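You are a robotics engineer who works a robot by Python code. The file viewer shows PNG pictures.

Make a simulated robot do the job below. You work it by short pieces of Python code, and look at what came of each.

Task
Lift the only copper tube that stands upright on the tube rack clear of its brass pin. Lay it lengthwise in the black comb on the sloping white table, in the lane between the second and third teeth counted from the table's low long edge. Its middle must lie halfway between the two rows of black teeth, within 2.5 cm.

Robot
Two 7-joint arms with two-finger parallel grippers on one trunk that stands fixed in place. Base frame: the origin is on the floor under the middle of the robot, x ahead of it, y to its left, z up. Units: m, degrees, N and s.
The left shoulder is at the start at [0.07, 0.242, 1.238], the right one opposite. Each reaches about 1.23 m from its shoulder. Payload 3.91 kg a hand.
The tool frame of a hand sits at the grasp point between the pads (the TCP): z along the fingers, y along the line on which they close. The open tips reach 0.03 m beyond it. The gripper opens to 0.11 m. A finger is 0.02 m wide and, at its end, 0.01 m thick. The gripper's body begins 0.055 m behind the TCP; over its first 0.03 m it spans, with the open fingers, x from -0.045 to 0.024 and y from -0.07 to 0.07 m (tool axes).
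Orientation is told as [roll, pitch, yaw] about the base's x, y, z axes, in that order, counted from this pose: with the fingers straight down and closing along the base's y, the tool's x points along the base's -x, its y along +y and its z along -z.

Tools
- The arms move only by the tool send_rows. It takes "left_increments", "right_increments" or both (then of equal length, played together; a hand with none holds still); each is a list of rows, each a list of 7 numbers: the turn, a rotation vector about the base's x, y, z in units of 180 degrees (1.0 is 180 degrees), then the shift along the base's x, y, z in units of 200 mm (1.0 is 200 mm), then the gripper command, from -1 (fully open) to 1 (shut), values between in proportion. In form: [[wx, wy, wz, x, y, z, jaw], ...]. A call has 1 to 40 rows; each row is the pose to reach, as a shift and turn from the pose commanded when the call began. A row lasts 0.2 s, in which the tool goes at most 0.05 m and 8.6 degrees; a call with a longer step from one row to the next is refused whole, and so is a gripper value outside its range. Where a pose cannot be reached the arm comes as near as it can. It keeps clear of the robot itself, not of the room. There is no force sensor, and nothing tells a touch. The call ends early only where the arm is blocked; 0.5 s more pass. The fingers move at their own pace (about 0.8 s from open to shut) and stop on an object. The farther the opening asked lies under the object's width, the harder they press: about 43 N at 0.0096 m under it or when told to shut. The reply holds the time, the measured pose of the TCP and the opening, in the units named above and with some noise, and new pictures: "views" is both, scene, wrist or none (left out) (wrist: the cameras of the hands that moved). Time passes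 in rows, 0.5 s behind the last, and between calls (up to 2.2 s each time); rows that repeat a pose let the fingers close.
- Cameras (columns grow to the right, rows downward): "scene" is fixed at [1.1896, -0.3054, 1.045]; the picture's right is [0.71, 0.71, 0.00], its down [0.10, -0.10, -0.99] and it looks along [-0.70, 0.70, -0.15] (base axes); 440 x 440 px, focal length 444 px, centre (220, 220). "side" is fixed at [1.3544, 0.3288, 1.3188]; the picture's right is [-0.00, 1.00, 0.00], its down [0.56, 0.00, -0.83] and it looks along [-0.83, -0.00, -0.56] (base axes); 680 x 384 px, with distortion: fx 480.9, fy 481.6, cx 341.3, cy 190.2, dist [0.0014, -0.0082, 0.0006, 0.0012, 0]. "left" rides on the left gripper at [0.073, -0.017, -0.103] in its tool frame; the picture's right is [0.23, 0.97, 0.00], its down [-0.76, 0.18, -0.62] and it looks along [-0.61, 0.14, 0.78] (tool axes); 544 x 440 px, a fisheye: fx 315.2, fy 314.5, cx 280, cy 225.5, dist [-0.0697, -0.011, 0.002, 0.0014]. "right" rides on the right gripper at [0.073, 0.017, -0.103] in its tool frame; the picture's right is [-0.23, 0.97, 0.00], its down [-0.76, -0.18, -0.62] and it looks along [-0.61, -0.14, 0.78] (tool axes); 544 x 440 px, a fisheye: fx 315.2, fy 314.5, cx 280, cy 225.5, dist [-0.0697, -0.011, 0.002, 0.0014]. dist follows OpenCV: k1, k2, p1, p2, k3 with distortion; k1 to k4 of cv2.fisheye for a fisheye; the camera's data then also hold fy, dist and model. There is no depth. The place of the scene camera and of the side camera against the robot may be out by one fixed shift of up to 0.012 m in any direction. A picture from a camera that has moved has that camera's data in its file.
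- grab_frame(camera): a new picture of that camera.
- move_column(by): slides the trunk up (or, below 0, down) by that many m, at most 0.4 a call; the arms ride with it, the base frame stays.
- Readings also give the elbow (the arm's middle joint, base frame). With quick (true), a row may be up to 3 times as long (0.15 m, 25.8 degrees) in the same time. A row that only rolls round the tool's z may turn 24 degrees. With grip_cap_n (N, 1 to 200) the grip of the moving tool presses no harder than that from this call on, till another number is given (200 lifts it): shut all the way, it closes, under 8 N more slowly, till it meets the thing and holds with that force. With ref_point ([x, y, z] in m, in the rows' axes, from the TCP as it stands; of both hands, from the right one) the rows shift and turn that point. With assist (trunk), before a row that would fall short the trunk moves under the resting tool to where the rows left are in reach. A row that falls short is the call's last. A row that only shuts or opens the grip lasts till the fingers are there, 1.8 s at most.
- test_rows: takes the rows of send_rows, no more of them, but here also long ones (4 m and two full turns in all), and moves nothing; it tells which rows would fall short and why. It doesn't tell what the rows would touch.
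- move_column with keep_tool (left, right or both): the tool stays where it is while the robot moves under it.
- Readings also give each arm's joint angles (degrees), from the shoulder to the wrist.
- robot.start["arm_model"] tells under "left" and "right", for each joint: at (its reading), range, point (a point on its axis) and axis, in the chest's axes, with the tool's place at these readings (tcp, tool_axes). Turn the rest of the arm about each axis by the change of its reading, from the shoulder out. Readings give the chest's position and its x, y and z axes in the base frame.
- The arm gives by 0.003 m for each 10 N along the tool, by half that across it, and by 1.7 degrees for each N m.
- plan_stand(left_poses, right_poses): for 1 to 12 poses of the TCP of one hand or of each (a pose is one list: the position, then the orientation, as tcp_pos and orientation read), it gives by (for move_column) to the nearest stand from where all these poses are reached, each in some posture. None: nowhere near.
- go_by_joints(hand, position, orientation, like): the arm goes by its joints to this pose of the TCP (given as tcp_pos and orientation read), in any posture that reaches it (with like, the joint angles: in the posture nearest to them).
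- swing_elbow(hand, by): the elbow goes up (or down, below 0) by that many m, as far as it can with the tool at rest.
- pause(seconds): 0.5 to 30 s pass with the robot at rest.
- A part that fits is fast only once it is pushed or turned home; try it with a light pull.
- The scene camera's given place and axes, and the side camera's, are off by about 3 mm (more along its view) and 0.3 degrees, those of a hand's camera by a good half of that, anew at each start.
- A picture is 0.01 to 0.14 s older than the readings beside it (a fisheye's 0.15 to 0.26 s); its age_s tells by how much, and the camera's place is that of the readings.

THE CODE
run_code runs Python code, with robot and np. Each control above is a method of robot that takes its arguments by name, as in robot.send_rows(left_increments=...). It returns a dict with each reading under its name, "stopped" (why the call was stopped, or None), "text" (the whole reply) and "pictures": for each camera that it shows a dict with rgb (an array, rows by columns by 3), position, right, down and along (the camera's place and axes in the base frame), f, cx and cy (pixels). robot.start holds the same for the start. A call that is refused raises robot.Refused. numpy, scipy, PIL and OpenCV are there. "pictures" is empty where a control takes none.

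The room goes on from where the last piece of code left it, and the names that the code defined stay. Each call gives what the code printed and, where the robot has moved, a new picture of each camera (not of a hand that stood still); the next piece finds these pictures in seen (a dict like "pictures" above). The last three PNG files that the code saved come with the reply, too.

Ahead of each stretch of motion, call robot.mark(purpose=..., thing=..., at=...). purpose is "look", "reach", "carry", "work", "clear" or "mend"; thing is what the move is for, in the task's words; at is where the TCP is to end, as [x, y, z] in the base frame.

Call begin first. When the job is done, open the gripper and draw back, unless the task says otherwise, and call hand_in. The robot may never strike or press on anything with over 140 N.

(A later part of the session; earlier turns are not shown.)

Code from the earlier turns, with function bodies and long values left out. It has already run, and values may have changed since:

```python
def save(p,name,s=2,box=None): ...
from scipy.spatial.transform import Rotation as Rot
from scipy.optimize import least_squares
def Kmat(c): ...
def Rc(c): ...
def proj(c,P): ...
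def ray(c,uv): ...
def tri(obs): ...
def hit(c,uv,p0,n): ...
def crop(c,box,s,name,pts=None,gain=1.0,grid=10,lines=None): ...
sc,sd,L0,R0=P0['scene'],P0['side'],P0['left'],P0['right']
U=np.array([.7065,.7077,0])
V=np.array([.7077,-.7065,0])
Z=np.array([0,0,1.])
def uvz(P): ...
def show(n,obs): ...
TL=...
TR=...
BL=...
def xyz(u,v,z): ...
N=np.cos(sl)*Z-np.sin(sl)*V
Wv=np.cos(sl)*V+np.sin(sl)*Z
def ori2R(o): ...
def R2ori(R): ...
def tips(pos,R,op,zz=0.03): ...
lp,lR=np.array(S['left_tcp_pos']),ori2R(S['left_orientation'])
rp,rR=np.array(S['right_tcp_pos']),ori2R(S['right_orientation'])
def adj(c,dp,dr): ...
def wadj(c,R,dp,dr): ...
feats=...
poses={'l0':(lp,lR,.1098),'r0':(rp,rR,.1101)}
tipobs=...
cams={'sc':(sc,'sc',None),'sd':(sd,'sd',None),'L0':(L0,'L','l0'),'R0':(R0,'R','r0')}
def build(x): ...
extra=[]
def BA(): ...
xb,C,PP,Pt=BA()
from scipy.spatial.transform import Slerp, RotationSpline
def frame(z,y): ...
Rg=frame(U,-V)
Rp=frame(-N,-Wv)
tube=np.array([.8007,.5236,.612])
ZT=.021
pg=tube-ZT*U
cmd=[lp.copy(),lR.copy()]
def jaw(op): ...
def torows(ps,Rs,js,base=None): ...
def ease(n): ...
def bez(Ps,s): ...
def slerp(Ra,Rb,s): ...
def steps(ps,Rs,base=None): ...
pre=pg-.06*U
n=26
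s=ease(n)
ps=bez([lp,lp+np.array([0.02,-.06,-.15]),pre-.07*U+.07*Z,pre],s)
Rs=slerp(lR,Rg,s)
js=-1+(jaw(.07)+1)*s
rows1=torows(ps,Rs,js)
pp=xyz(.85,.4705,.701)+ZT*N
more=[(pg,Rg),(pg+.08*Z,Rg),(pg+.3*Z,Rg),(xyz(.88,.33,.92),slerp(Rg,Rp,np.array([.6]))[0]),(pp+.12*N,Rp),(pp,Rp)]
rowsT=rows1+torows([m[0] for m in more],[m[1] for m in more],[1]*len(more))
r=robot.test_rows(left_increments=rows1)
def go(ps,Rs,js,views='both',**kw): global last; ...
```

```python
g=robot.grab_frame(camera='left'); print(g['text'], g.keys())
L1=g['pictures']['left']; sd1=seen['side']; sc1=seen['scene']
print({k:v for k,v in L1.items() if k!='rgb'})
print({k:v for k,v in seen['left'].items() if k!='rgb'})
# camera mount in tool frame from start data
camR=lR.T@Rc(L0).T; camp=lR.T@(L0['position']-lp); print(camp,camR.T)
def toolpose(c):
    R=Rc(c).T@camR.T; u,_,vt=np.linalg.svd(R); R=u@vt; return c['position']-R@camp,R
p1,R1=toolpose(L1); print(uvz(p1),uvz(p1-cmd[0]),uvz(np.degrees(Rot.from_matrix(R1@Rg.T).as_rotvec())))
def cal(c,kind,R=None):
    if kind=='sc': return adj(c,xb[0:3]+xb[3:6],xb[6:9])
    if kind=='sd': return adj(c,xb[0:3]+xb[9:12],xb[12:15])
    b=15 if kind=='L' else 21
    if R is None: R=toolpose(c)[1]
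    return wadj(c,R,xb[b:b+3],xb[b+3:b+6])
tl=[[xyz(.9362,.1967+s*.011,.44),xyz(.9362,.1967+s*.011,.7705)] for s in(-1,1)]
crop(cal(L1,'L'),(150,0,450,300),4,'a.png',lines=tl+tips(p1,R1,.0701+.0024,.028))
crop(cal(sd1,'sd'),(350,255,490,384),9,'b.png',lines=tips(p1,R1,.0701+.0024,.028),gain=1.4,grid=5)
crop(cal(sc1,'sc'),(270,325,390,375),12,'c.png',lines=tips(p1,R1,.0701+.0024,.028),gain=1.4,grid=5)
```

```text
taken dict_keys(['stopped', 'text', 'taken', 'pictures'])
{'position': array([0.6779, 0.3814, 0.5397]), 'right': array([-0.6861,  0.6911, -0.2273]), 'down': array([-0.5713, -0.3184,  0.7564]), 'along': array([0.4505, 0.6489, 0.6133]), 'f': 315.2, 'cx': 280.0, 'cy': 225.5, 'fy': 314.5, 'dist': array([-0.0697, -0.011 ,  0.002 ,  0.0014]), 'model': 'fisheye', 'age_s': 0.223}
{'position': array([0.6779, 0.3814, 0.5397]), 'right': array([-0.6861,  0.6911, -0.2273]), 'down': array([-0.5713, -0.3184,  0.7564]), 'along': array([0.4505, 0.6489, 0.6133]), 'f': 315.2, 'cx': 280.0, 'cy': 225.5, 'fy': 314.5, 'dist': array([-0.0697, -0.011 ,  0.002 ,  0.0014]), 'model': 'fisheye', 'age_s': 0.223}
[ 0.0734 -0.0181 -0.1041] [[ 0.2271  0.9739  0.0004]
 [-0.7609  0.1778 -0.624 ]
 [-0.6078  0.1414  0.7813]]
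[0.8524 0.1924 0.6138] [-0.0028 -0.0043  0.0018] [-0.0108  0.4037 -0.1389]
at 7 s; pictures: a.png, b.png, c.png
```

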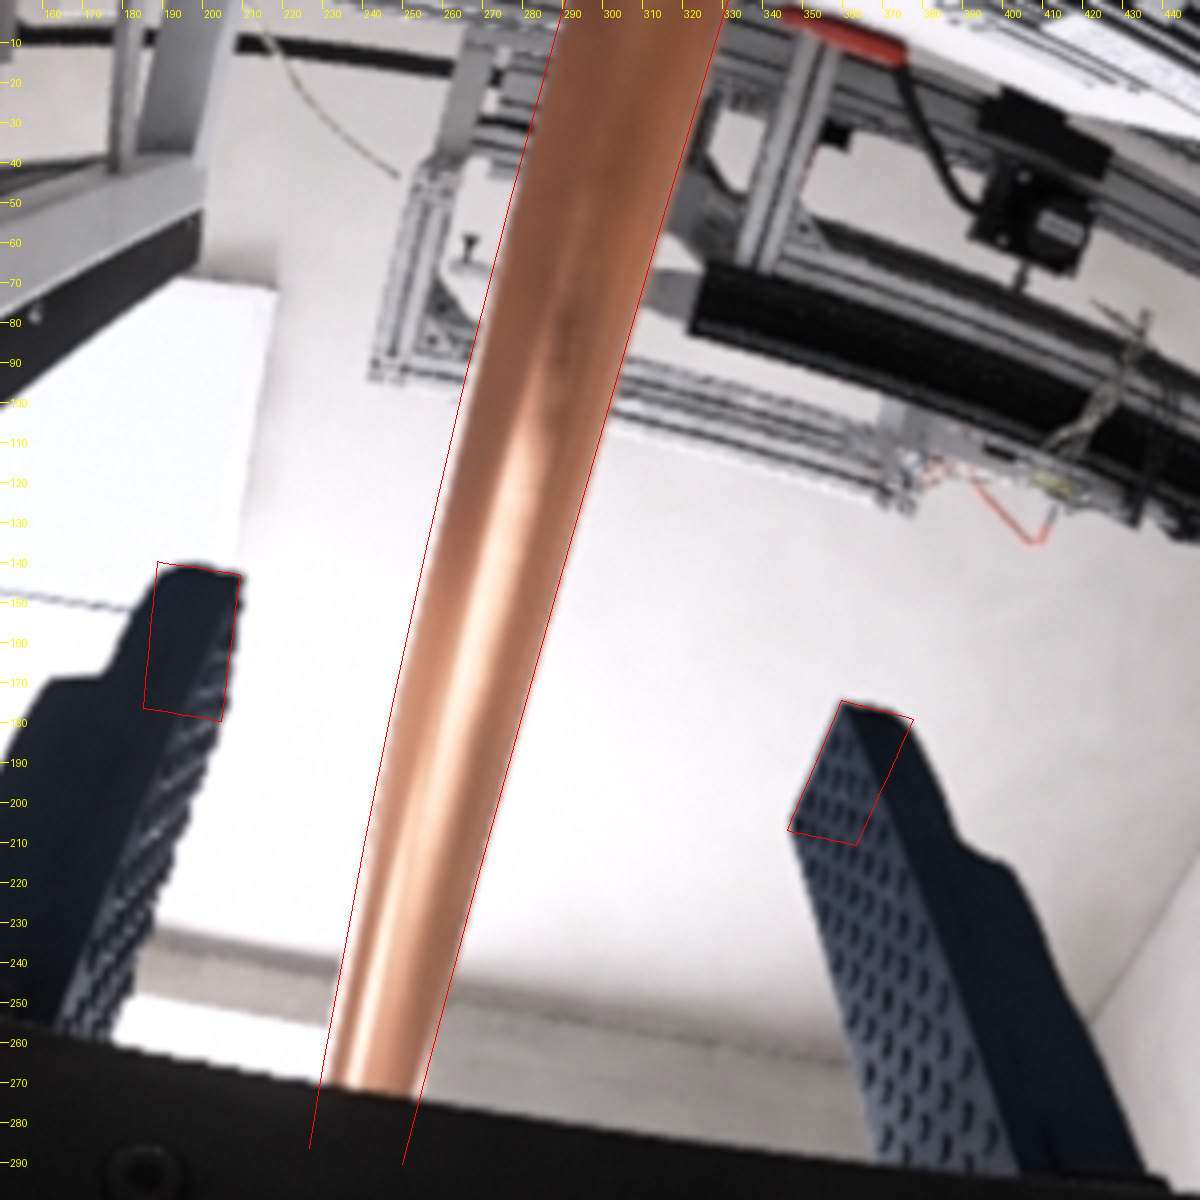

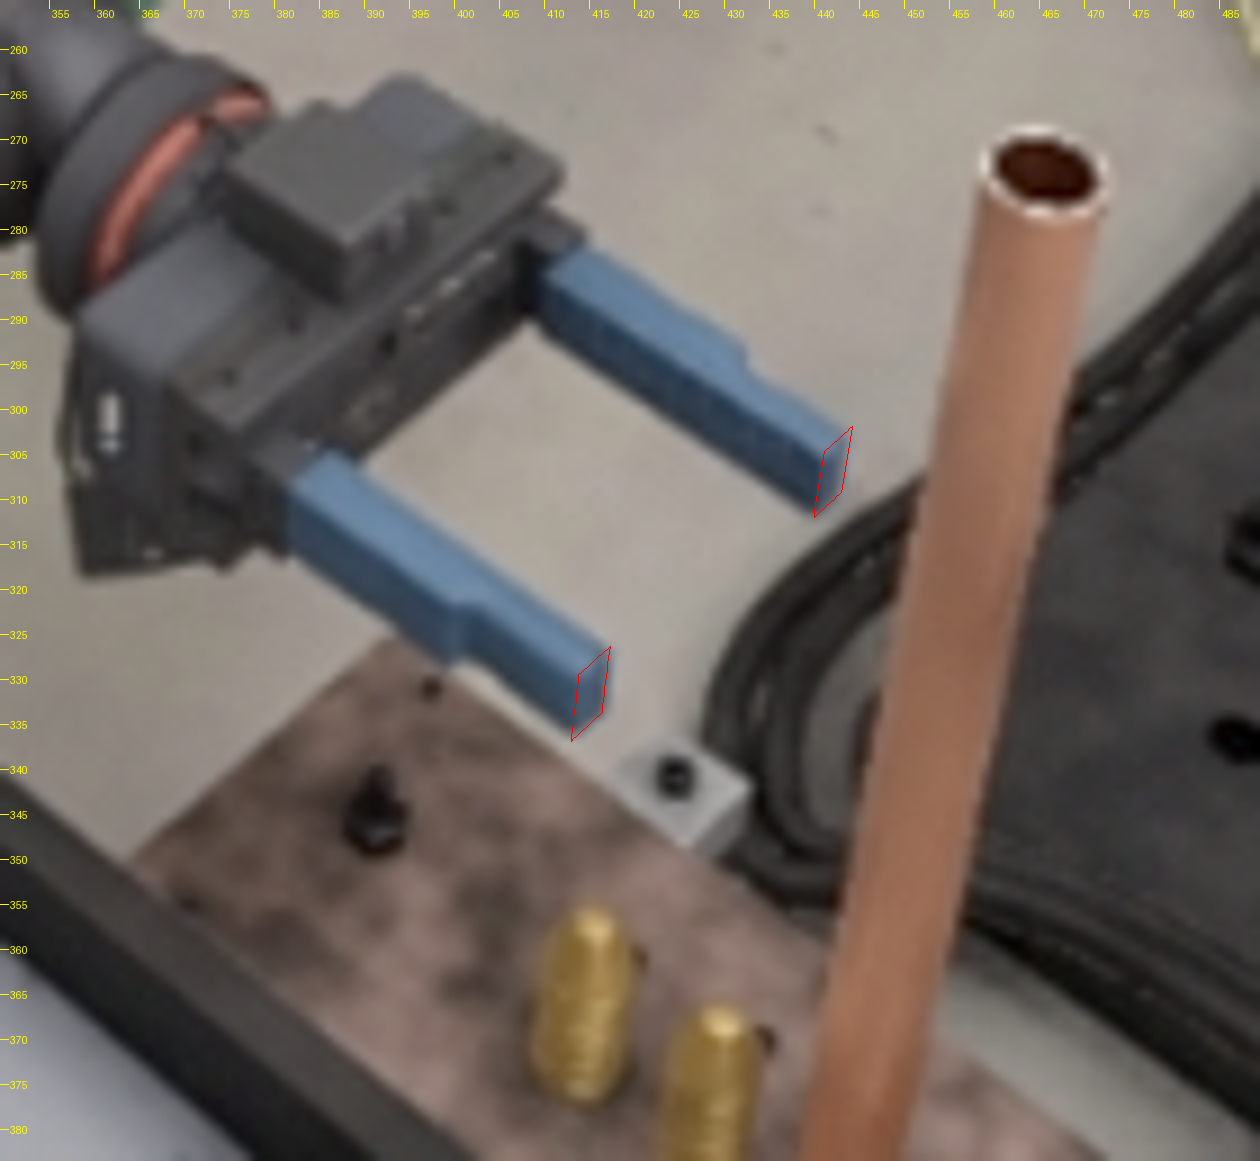

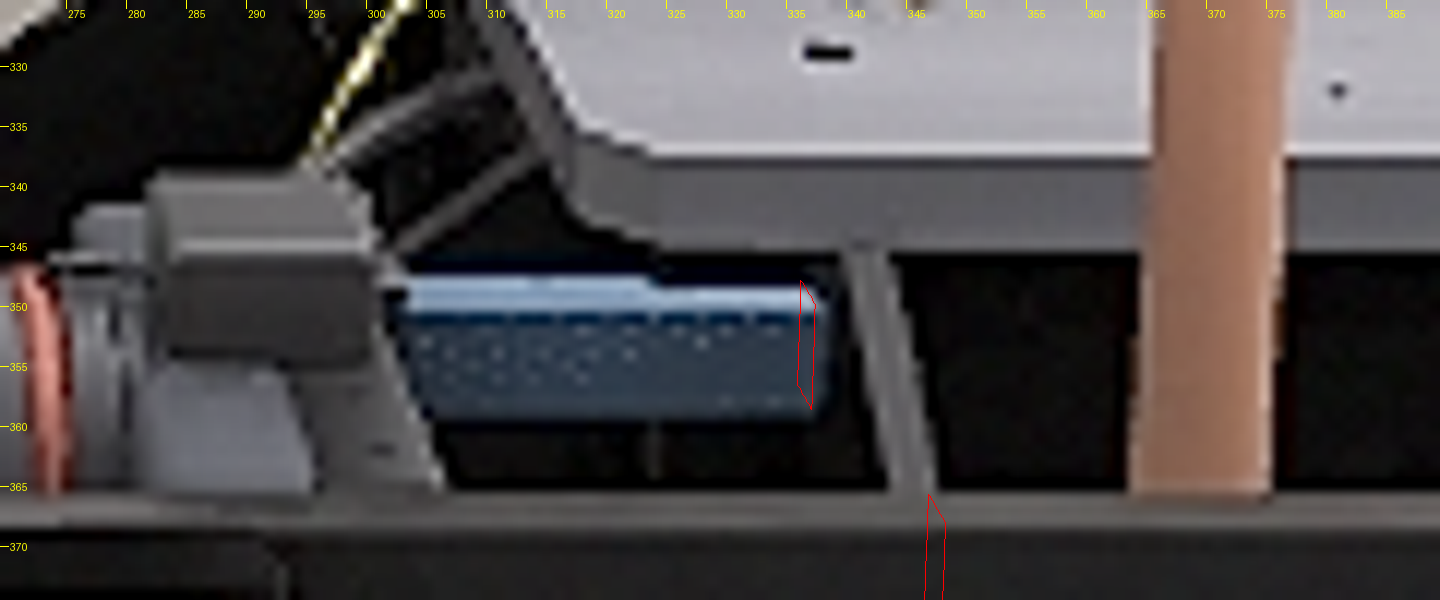

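```python
a=cmd[0].copy(); Ra=cmd[1].copy()
tgt=a+.0625*U+.0038*V-.002*Z
Rt=Rot.from_rotvec(np.radians(-.4*V+.14*Z)).as_matrix()@Ra
s=ease(6)
ps=list(a+np.outer(s,tgt-a)); Rs=list(slerp(Ra,Rt,s)); js=list(jaw(.07)+(jaw(.045)-jaw(.07))*s)
robot.mark(purpose='reach',thing='upright copper tube',at=[float(q) for q in pg])
r2=go(ps,Rs,js)
```

```text
time: 8.5
left_tcp_pos: [0.7862, 0.5063, 0.6111]
left_orientation: [-175.0, -89.9, -139.8]
left_opening: 0.0491
left_joint angles: [12.8, 32.9, -34.4, 77.5, -61.7, -67.7, 108.8]
left_elbow: [0.2066, 0.5202, 0.7945]
right_tcp_pos: [0.5414, -0.0264, 1.0732]
right_orientation: [0.0, 0.2, 0.0]
right_opening: 0.1101
right_joint angles: [133.0, 22.2, -131.4, 129.7, 112.3, -51.2, 84.8]
right_elbow: [0.4616, -0.4206, 1.5695]
left joints allow a turn about the tool's z of: [330.0, -70.0]
trunk travel left (down, up): [-0.683, 0.257]
chest position: [0.0091, 0.0011, 1.2377]
chest axes: [[1.0, 0.0, -0.0078], [0.0, 1.0, -0.0017], [0.0078, 0.0017, 1.0]]
uvz [0.9138 0.1987 0.6111] err [-0.004  -0.0018  0.0011] rot err uvz [-0.0079  0.4996  0.0114]
at 9 s; pictures: scene, left, side
```

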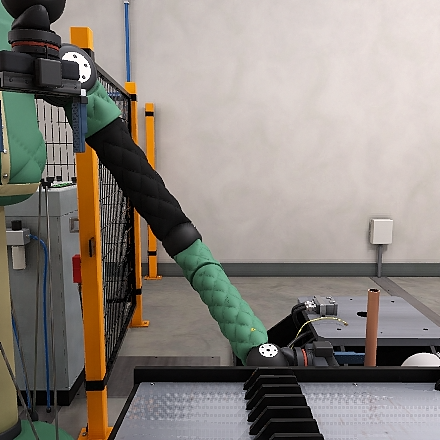

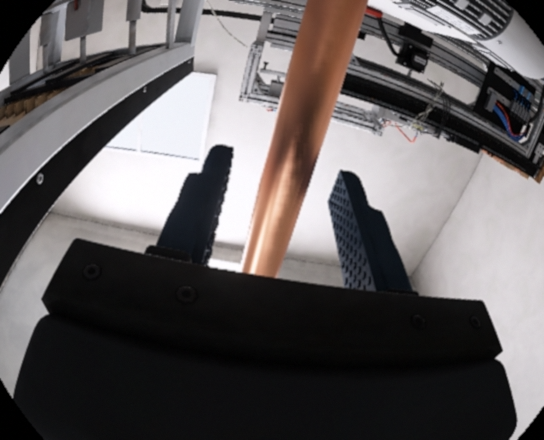

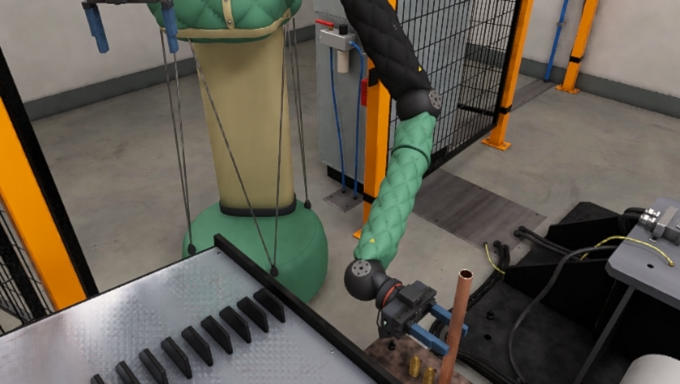

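```python
L2,sd2,sc2=seen['left'],seen['side'],seen['scene']
p2,R2=toolpose(L2); print(uvz(p2),uvz(np.degrees(Rot.from_matrix(R2@Rg.T).as_rotvec())), 'tube in tool',R2.T@(xyz(.9362,.1967,.606)-p2))
crop(cal(L2,'L'),(150,0,450,300),4,'a.png',lines=tl+tips(p2,R2,.045+.0024,.028))
crop(cal(sd2,'sd'),(380,265,490,384),9,'b.png',lines=tips(p2,R2,.045+.0024,.028),gain=1.4,grid=5)
crop(cal(sc2,'sc'),(300,325,400,375),12,'c.png',lines=tips(p2,R2,.045+.0024,.028),gain=1.4,grid=5)
```

```text
[0.9147 0.1974 0.6123] [-0.0407  0.0006  0.2833] tube in tool [0.0063 0.0006 0.0215]
at 9 s; pictures: a.png, b.png, c.png
```

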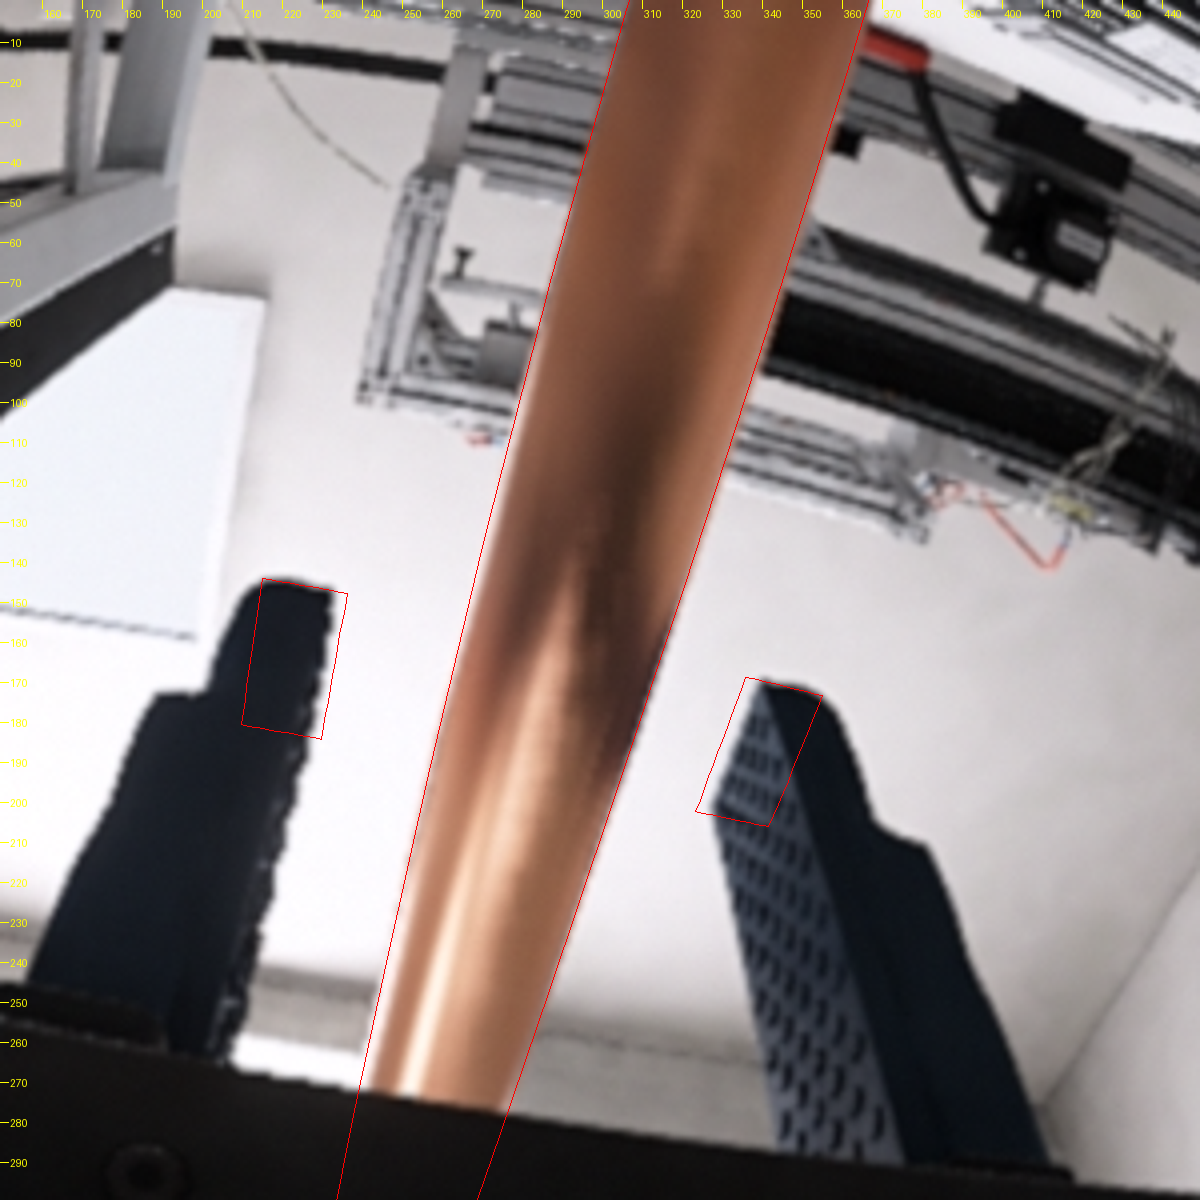

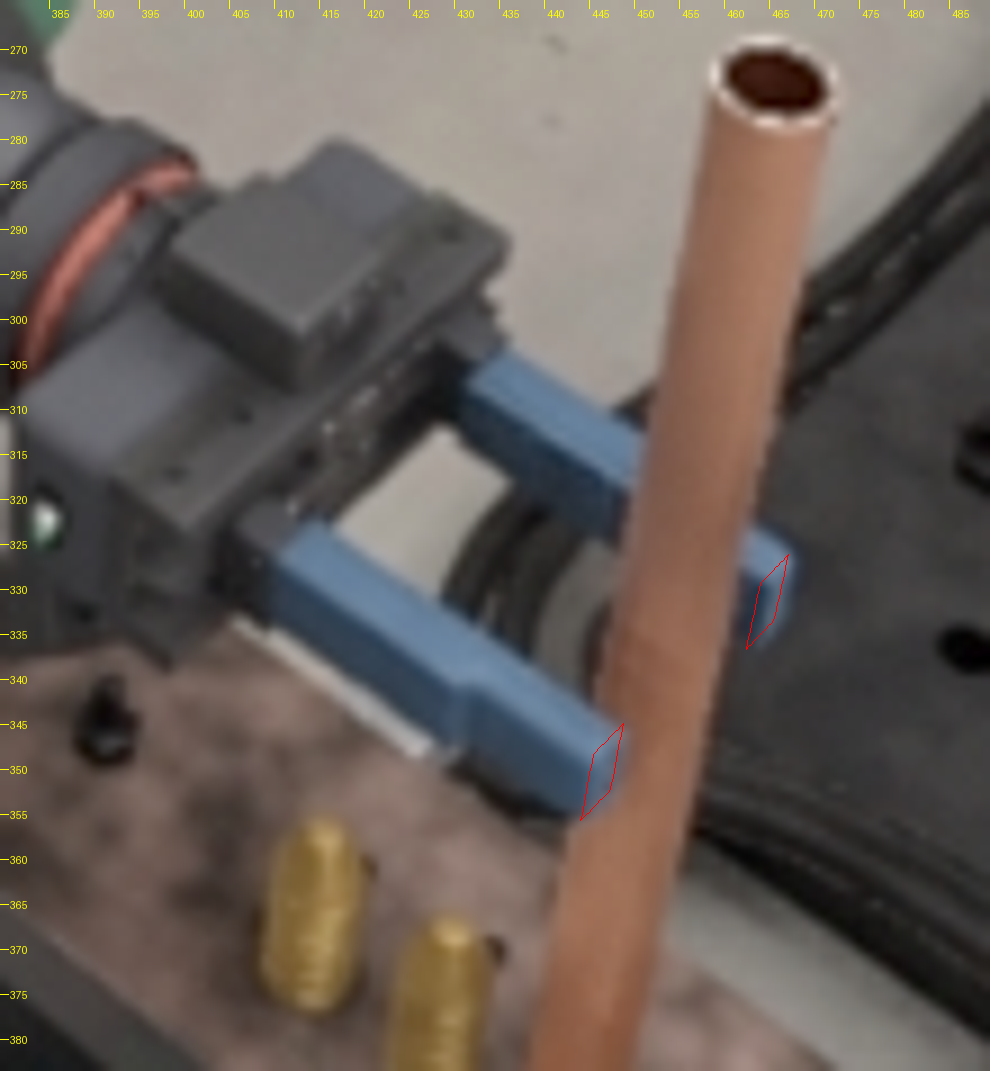

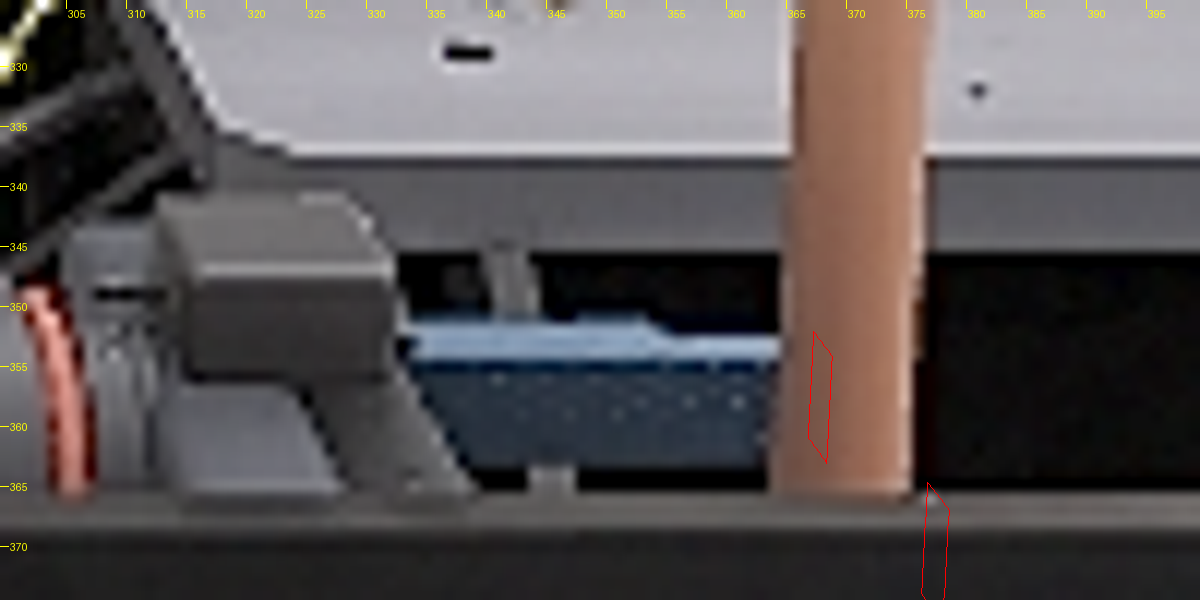

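```python
r3=go([cmd[0].copy()]*2,[cmd[1].copy()]*2,[1,1],views='wrist')
if 0.016<r3['left_opening']<0.025:
    a=cmd[0].copy(); tgt=a+.10*Z
    robot.mark(purpose='carry',thing='copper tube, up off its brass pin',at=[float(q) for q in tgt])
    s=ease(9)
    r4=go(list(a+np.outer(s,tgt-a)),[cmd[1].copy()]*9,[1]*9)
```

```text
time: 9.3
left_tcp_pos: [0.7864, 0.5062, 0.6111]
left_orientation: [-16.9, -90.0, 62.2]
left_opening: 0.0215
left_joint angles: [12.8, 32.9, -34.4, 77.5, -61.6, -67.7, 108.7]
left_elbow: [0.2066, 0.5202, 0.7945]
right_tcp_pos: [0.5414, -0.0264, 1.0732]
right_orientation: [0.0, 0.2, 0.0]
right_opening: 0.1101
right_joint angles: [133.0, 22.2, -131.4, 129.7, 112.3, -51.2, 84.8]
right_elbow: [0.4616, -0.4206, 1.5695]
left joints allow a turn about the tool's z of: [330.0, -70.0]
trunk travel left (down, up): [-0.683, 0.257]
chest position: [0.0091, 0.0011, 1.2377]
chest axes: [[1.0, 0.0, -0.0077], [0.0, 1.0, -0.0017], [0.0077, 0.0017, 1.0]]
uvz [0.9138 0.1989 0.6111] err [-0.0039 -0.0016  0.0011] rot err uvz [0.0009 0.4    0.1114]
time: 11.4
left_tcp_pos: [0.7862, 0.5066, 0.7109]
left_orientation: [2.1, -89.8, 43.2]
left_opening: 0.0215
left_joint angles: [12.0, 37.5, -31.6, 90.3, -54.5, -70.5, 98.4]
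left_elbow: [0.1925, 0.5569, 0.8143]
right_tcp_pos: [0.5414, -0.0263, 1.0732]
right_orientation: [0.0, 0.2, 0.0]
right_opening: 0.1101
right_joint angles: [133.0, 22.3, -131.4, 129.7, 112.3, -51.2, 84.7]
right_elbow: [0.4597, -0.4219, 1.5704]
left joints allow a turn about the tool's z of: [320.0, -80.0]
trunk travel left (down, up): [-0.683, 0.257]
chest position: [0.0092, 0.0015, 1.2374]
chest axes: [[1.0, 0.0, -0.0078], [0.0, 1.0, -0.002], [0.0078, 0.002, 1.0]]
uvz [0.914  0.1985 0.7109] err [-0.0038 -0.0021  0.0009] rot err uvz [0.0075 0.2001 0.1114]
at 11 s; pictures: scene, left, side
```

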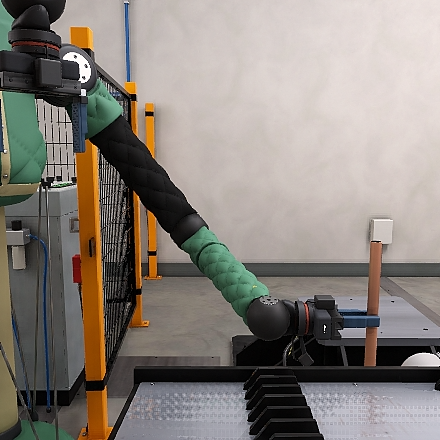

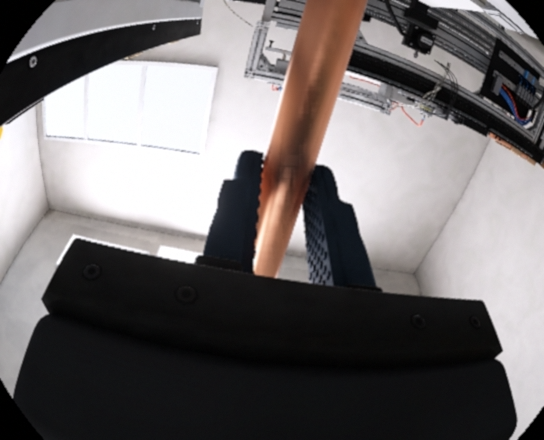

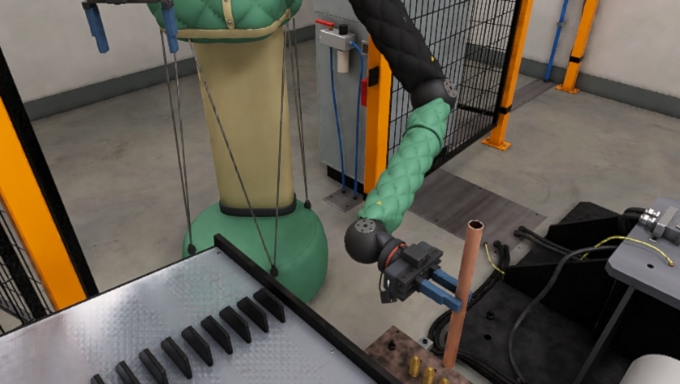

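```python
L4,sd4,sc4=seen['left'],seen['side'],seen['scene']
p4,R4=toolpose(L4); print(uvz(p4),uvz(np.degrees(Rot.from_matrix(R4@Rg.T).as_rotvec())))
tA=np.array([.6123-.7705,0,.0215]); tB=np.array([.6123-.4415,0,.0215])
def tubelines(c,A,B,r=.011):
    ax=(B-A)/np.linalg.norm(B-A); w=np.cross(ax,A-c['position']); w/=np.linalg.norm(w)
    return [[A+r*w,B+r*w,B-r*w,A-r*w,A+r*w]]
for c,k,box,s_,nm in[(L4,'L',(150,0,450,300),4,'a.png'),(sd4,'sd',(390,210,510,384),7,'b.png'),(sc4,'sc',(320,230,420,375),8,'c.png')]:
    cc=cal(c,k); crop(cc,box,s_,nm,lines=tubelines(cc,p4+R4@tA,p4+R4@tB),gain=1.3)
```

```text
[0.9145 0.1964 0.712 ] [ 0.0174 -0.2245  0.283 ]
at 11 s; pictures: a.png, b.png, c.png
```

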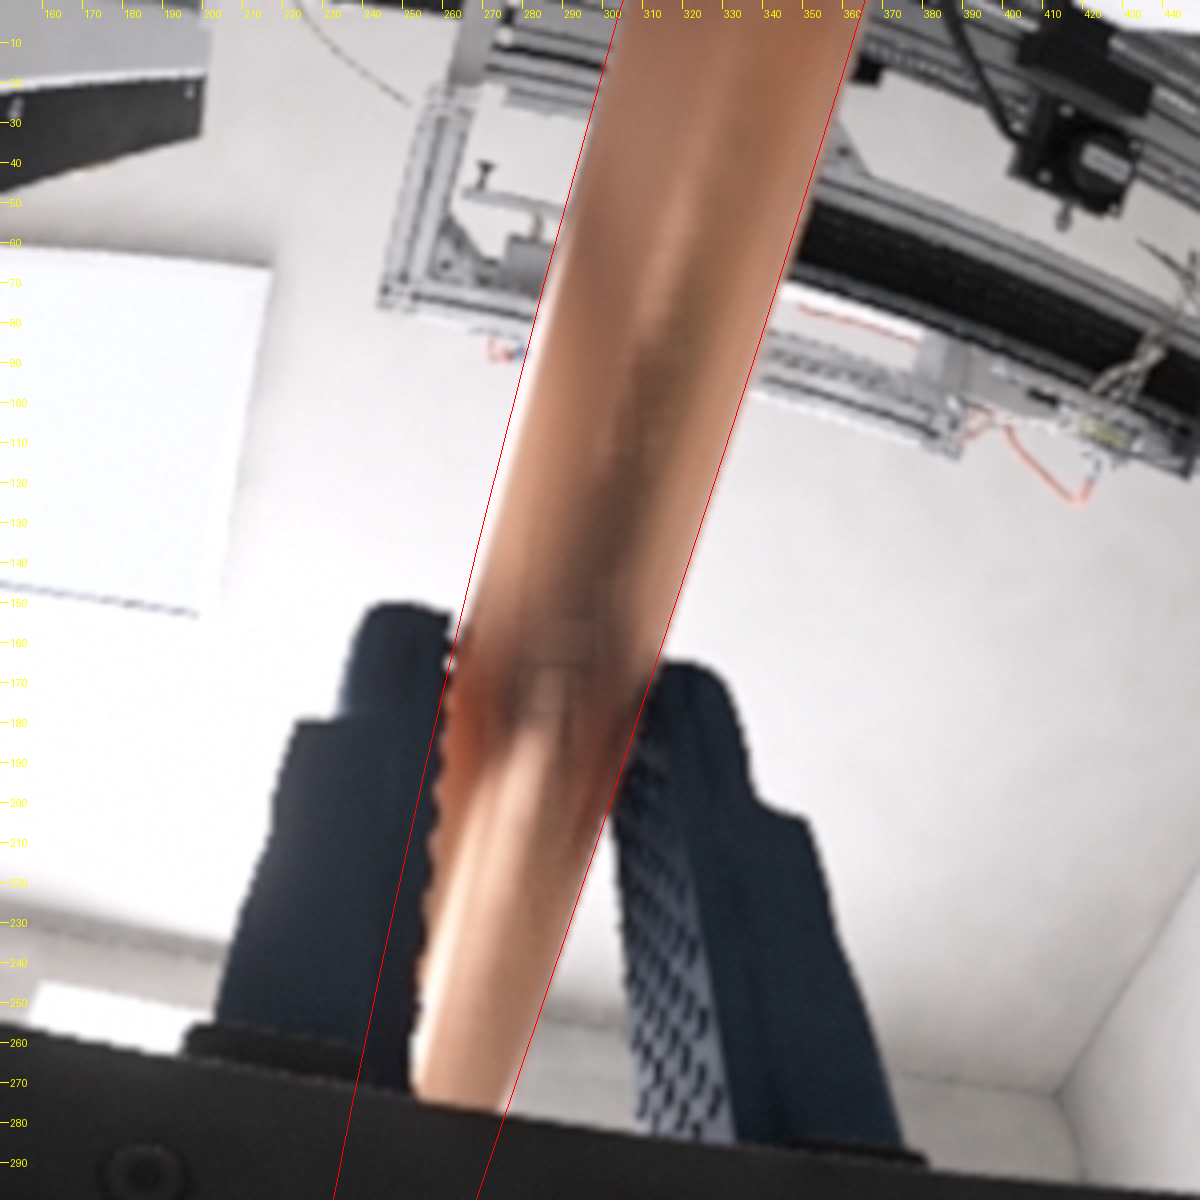

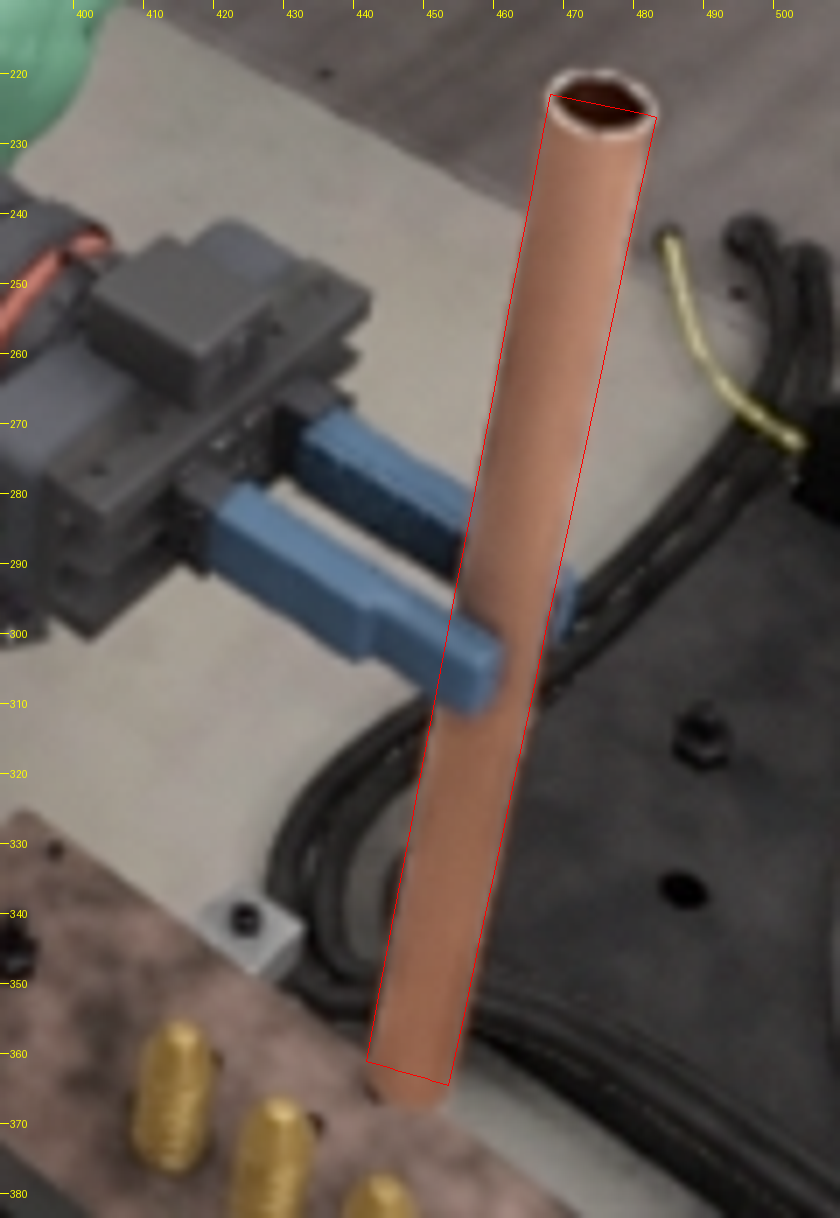

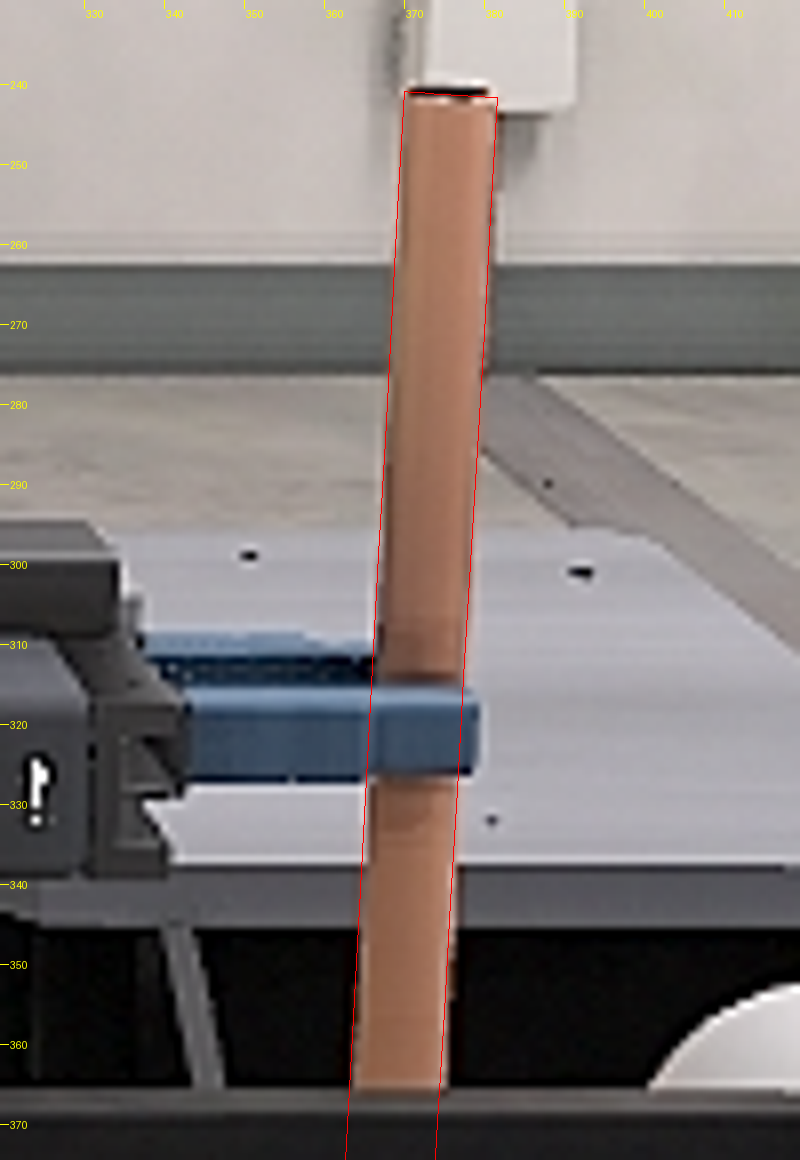

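```python
sl=np.radians(7.3); N=np.cos(sl)*Z-np.sin(sl)*V; Wv=np.cos(sl)*V+np.sin(sl)*Z
Rp=frame(-N,-Wv)
tM=(tA+tB)/2
rest=xyz(.850,.4711,.700)
pp=rest-Rp@tM
hov=pp+.12*N
offp=cmd[0]-p4; offR=cmd[1]@R4.T
n=25; s=ease(n)
ps=bez([p4,p4+.15*Z,hov+.09*N-.10*V,hov],s)
sr=np.clip(s/.92,0,1); sr=sr*0.75+0.25*(3*sr**2-2*sr**3)
Rs=slerp(R4,Rp,sr)
for p,R in list(zip(ps,Rs))[::2]: print(uvz(p),uvz(p+R@tB),uvz(p+R@tA))
psc=ps+offp; Rsc=np.array([offR@R for R in Rs])
print(steps(psc,Rsc))
t=robot.test_rows(left_increments=torows(list(psc)+[pp+offp],list(Rsc)+[Rsc[-1]],[1]*(n+1))); print(t['text'])
```

```text
[0.9145 0.1964 0.7149] [0.9339 0.1964 0.5438] [0.9379 0.1963 0.8728]
[0.9143 0.1967 0.7241] [0.929  0.197  0.5526] [0.9421 0.1964 0.8814]
[0.9136 0.1986 0.7428] [0.9177 0.1996 0.5707] [0.9511 0.1977 0.898 ]
[0.9111 0.2053 0.7726] [0.895  0.2076 0.6012] [0.9663 0.2036 0.9224]
[0.905  0.2219 0.8097] [0.8576 0.226  0.6442] [0.987  0.2193 0.9467]
[0.8948 0.2521 0.8455] [0.808  0.2577 0.697 ] [1.0081 0.249  0.958 ]
[0.8822 0.2943 0.8708] [0.7576 0.3004 0.7522] [1.0221 0.2918 0.9476]
[0.8704 0.3414 0.8803] [0.7192 0.3469 0.7981] [1.0255 0.3405 0.9181]
[0.8622 0.3845 0.8755] [0.6974 0.3887 0.8259] [1.0218 0.3854 0.8808]
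[0.8581 0.4171 0.8634] [0.6881 0.4202 0.8365] [1.0169 0.4195 0.8472]
[0.8566 0.4376 0.8516] [0.6858 0.4403 0.8303] [1.0148 0.4403 0.8303]
[0.8563 0.4481 0.8442] [0.6855 0.4509 0.8229] [1.0145 0.4509 0.8229]
[0.8563 0.4531 0.8404] [0.6855 0.4558 0.819 ] [1.0145 0.4558 0.819 ]
(np.float64(0.025593442432575466), np.float64(8.110379105247722))
every row is in reach
at 11 s; pictures: scene, side
```

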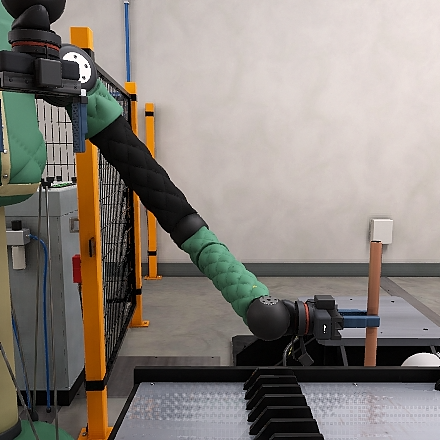

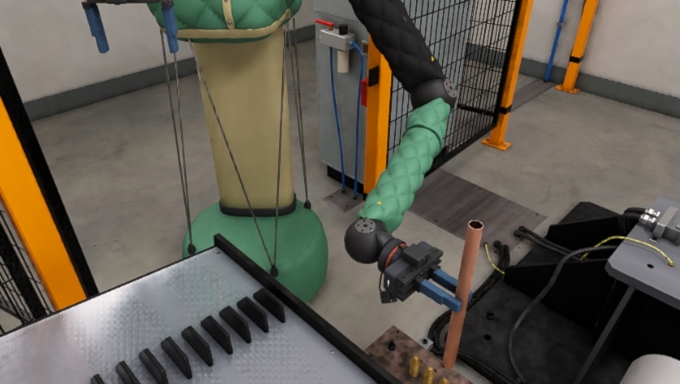

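```python
robot.mark(purpose='carry',thing='copper tube, to the comb lane between the second and third teeth',at=[float(q) for q in pp])
r5=go(list(psc),list(Rsc),[1]*n)
L5,sd5,sc5=seen['left'],seen['side'],seen['scene']
R5c=robot.grab_frame(camera='right')['pictures']['right']
p5,R5=toolpose(L5); print(uvz(p5),uvz(p5-hov),uvz(np.degrees(Rot.from_matrix(R5@Rp.T).as_rotvec())))
def tooth(i,row):
    b=xyz(.6627+row*.295,.4215,.6832)+i*.0343*Wv
    return [b,b+.0228*U+.032*N,b+.074*U+.032*N,b+.0812*U,b]
TT=[tooth(i,r_) for i in range(9) for r_ in(0,1)]
cc=cal(L5,'L'); crop(cc,(0,0,544,330),3,'a.png',lines=TT+tubelines(cc,p5+R5@tA,p5+R5@tB),gain=1.3,grid=20)
cc=cal(sd5,'sd'); crop(cc,(190,180,470,384),5,'b.png',lines=TT[:8]+tubelines(cc,p5+R5@tA,p5+R5@tB),gain=1.3)
cc=cal(sc5,'sc'); crop(cc,(230,280,440,440),7,'c.png',lines=TT[:8]+tubelines(cc,p5+R5@tA,p5+R5@tB),gain=1.3)
```

```text
time: 16.7
left_tcp_pos: [0.9269, 0.2838, 0.8379]
left_orientation: [-7.3, -0.2, 45.2]
left_opening: 0.0212
left_joint angles: [40.7, 16.5, -15.9, 78.0, 28.7, -107.0, 59.0]
left_elbow: [0.4387, 0.3866, 0.8634]
right_tcp_pos: [0.5413, -0.0275, 1.073]
right_orientation: [0.0, 0.2, 0.0]
right_opening: 0.1101
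right_joint angles: [133.2, 22.1, -131.3, 129.9, 112.3, -51.2, 85.1]
right_elbow: [0.4577, -0.4209, 1.5708]
left joints allow a turn about the tool's z of: [250.0, -150.0]
trunk travel left (down, up): [-0.683, 0.257]
chest position: [0.0121, 0.0012, 1.2375]
chest axes: [[0.9999, 0.0, -0.01], [0.0, 1.0, -0.0007], [0.01, 0.0007, 0.9999]]
uvz [0.8557 0.4555 0.8379] err [-0.0039 -0.0018 -0.0004] rot err uvz [0.0183 0.3755 0.2943]
[0.9145 0.1964 0.712 ] [ 0.0582 -0.2567 -0.1283] [ 5.9765 89.633   5.9268]
at 17 s; pictures: scene, left, side, a.png, b.png, c.png
```

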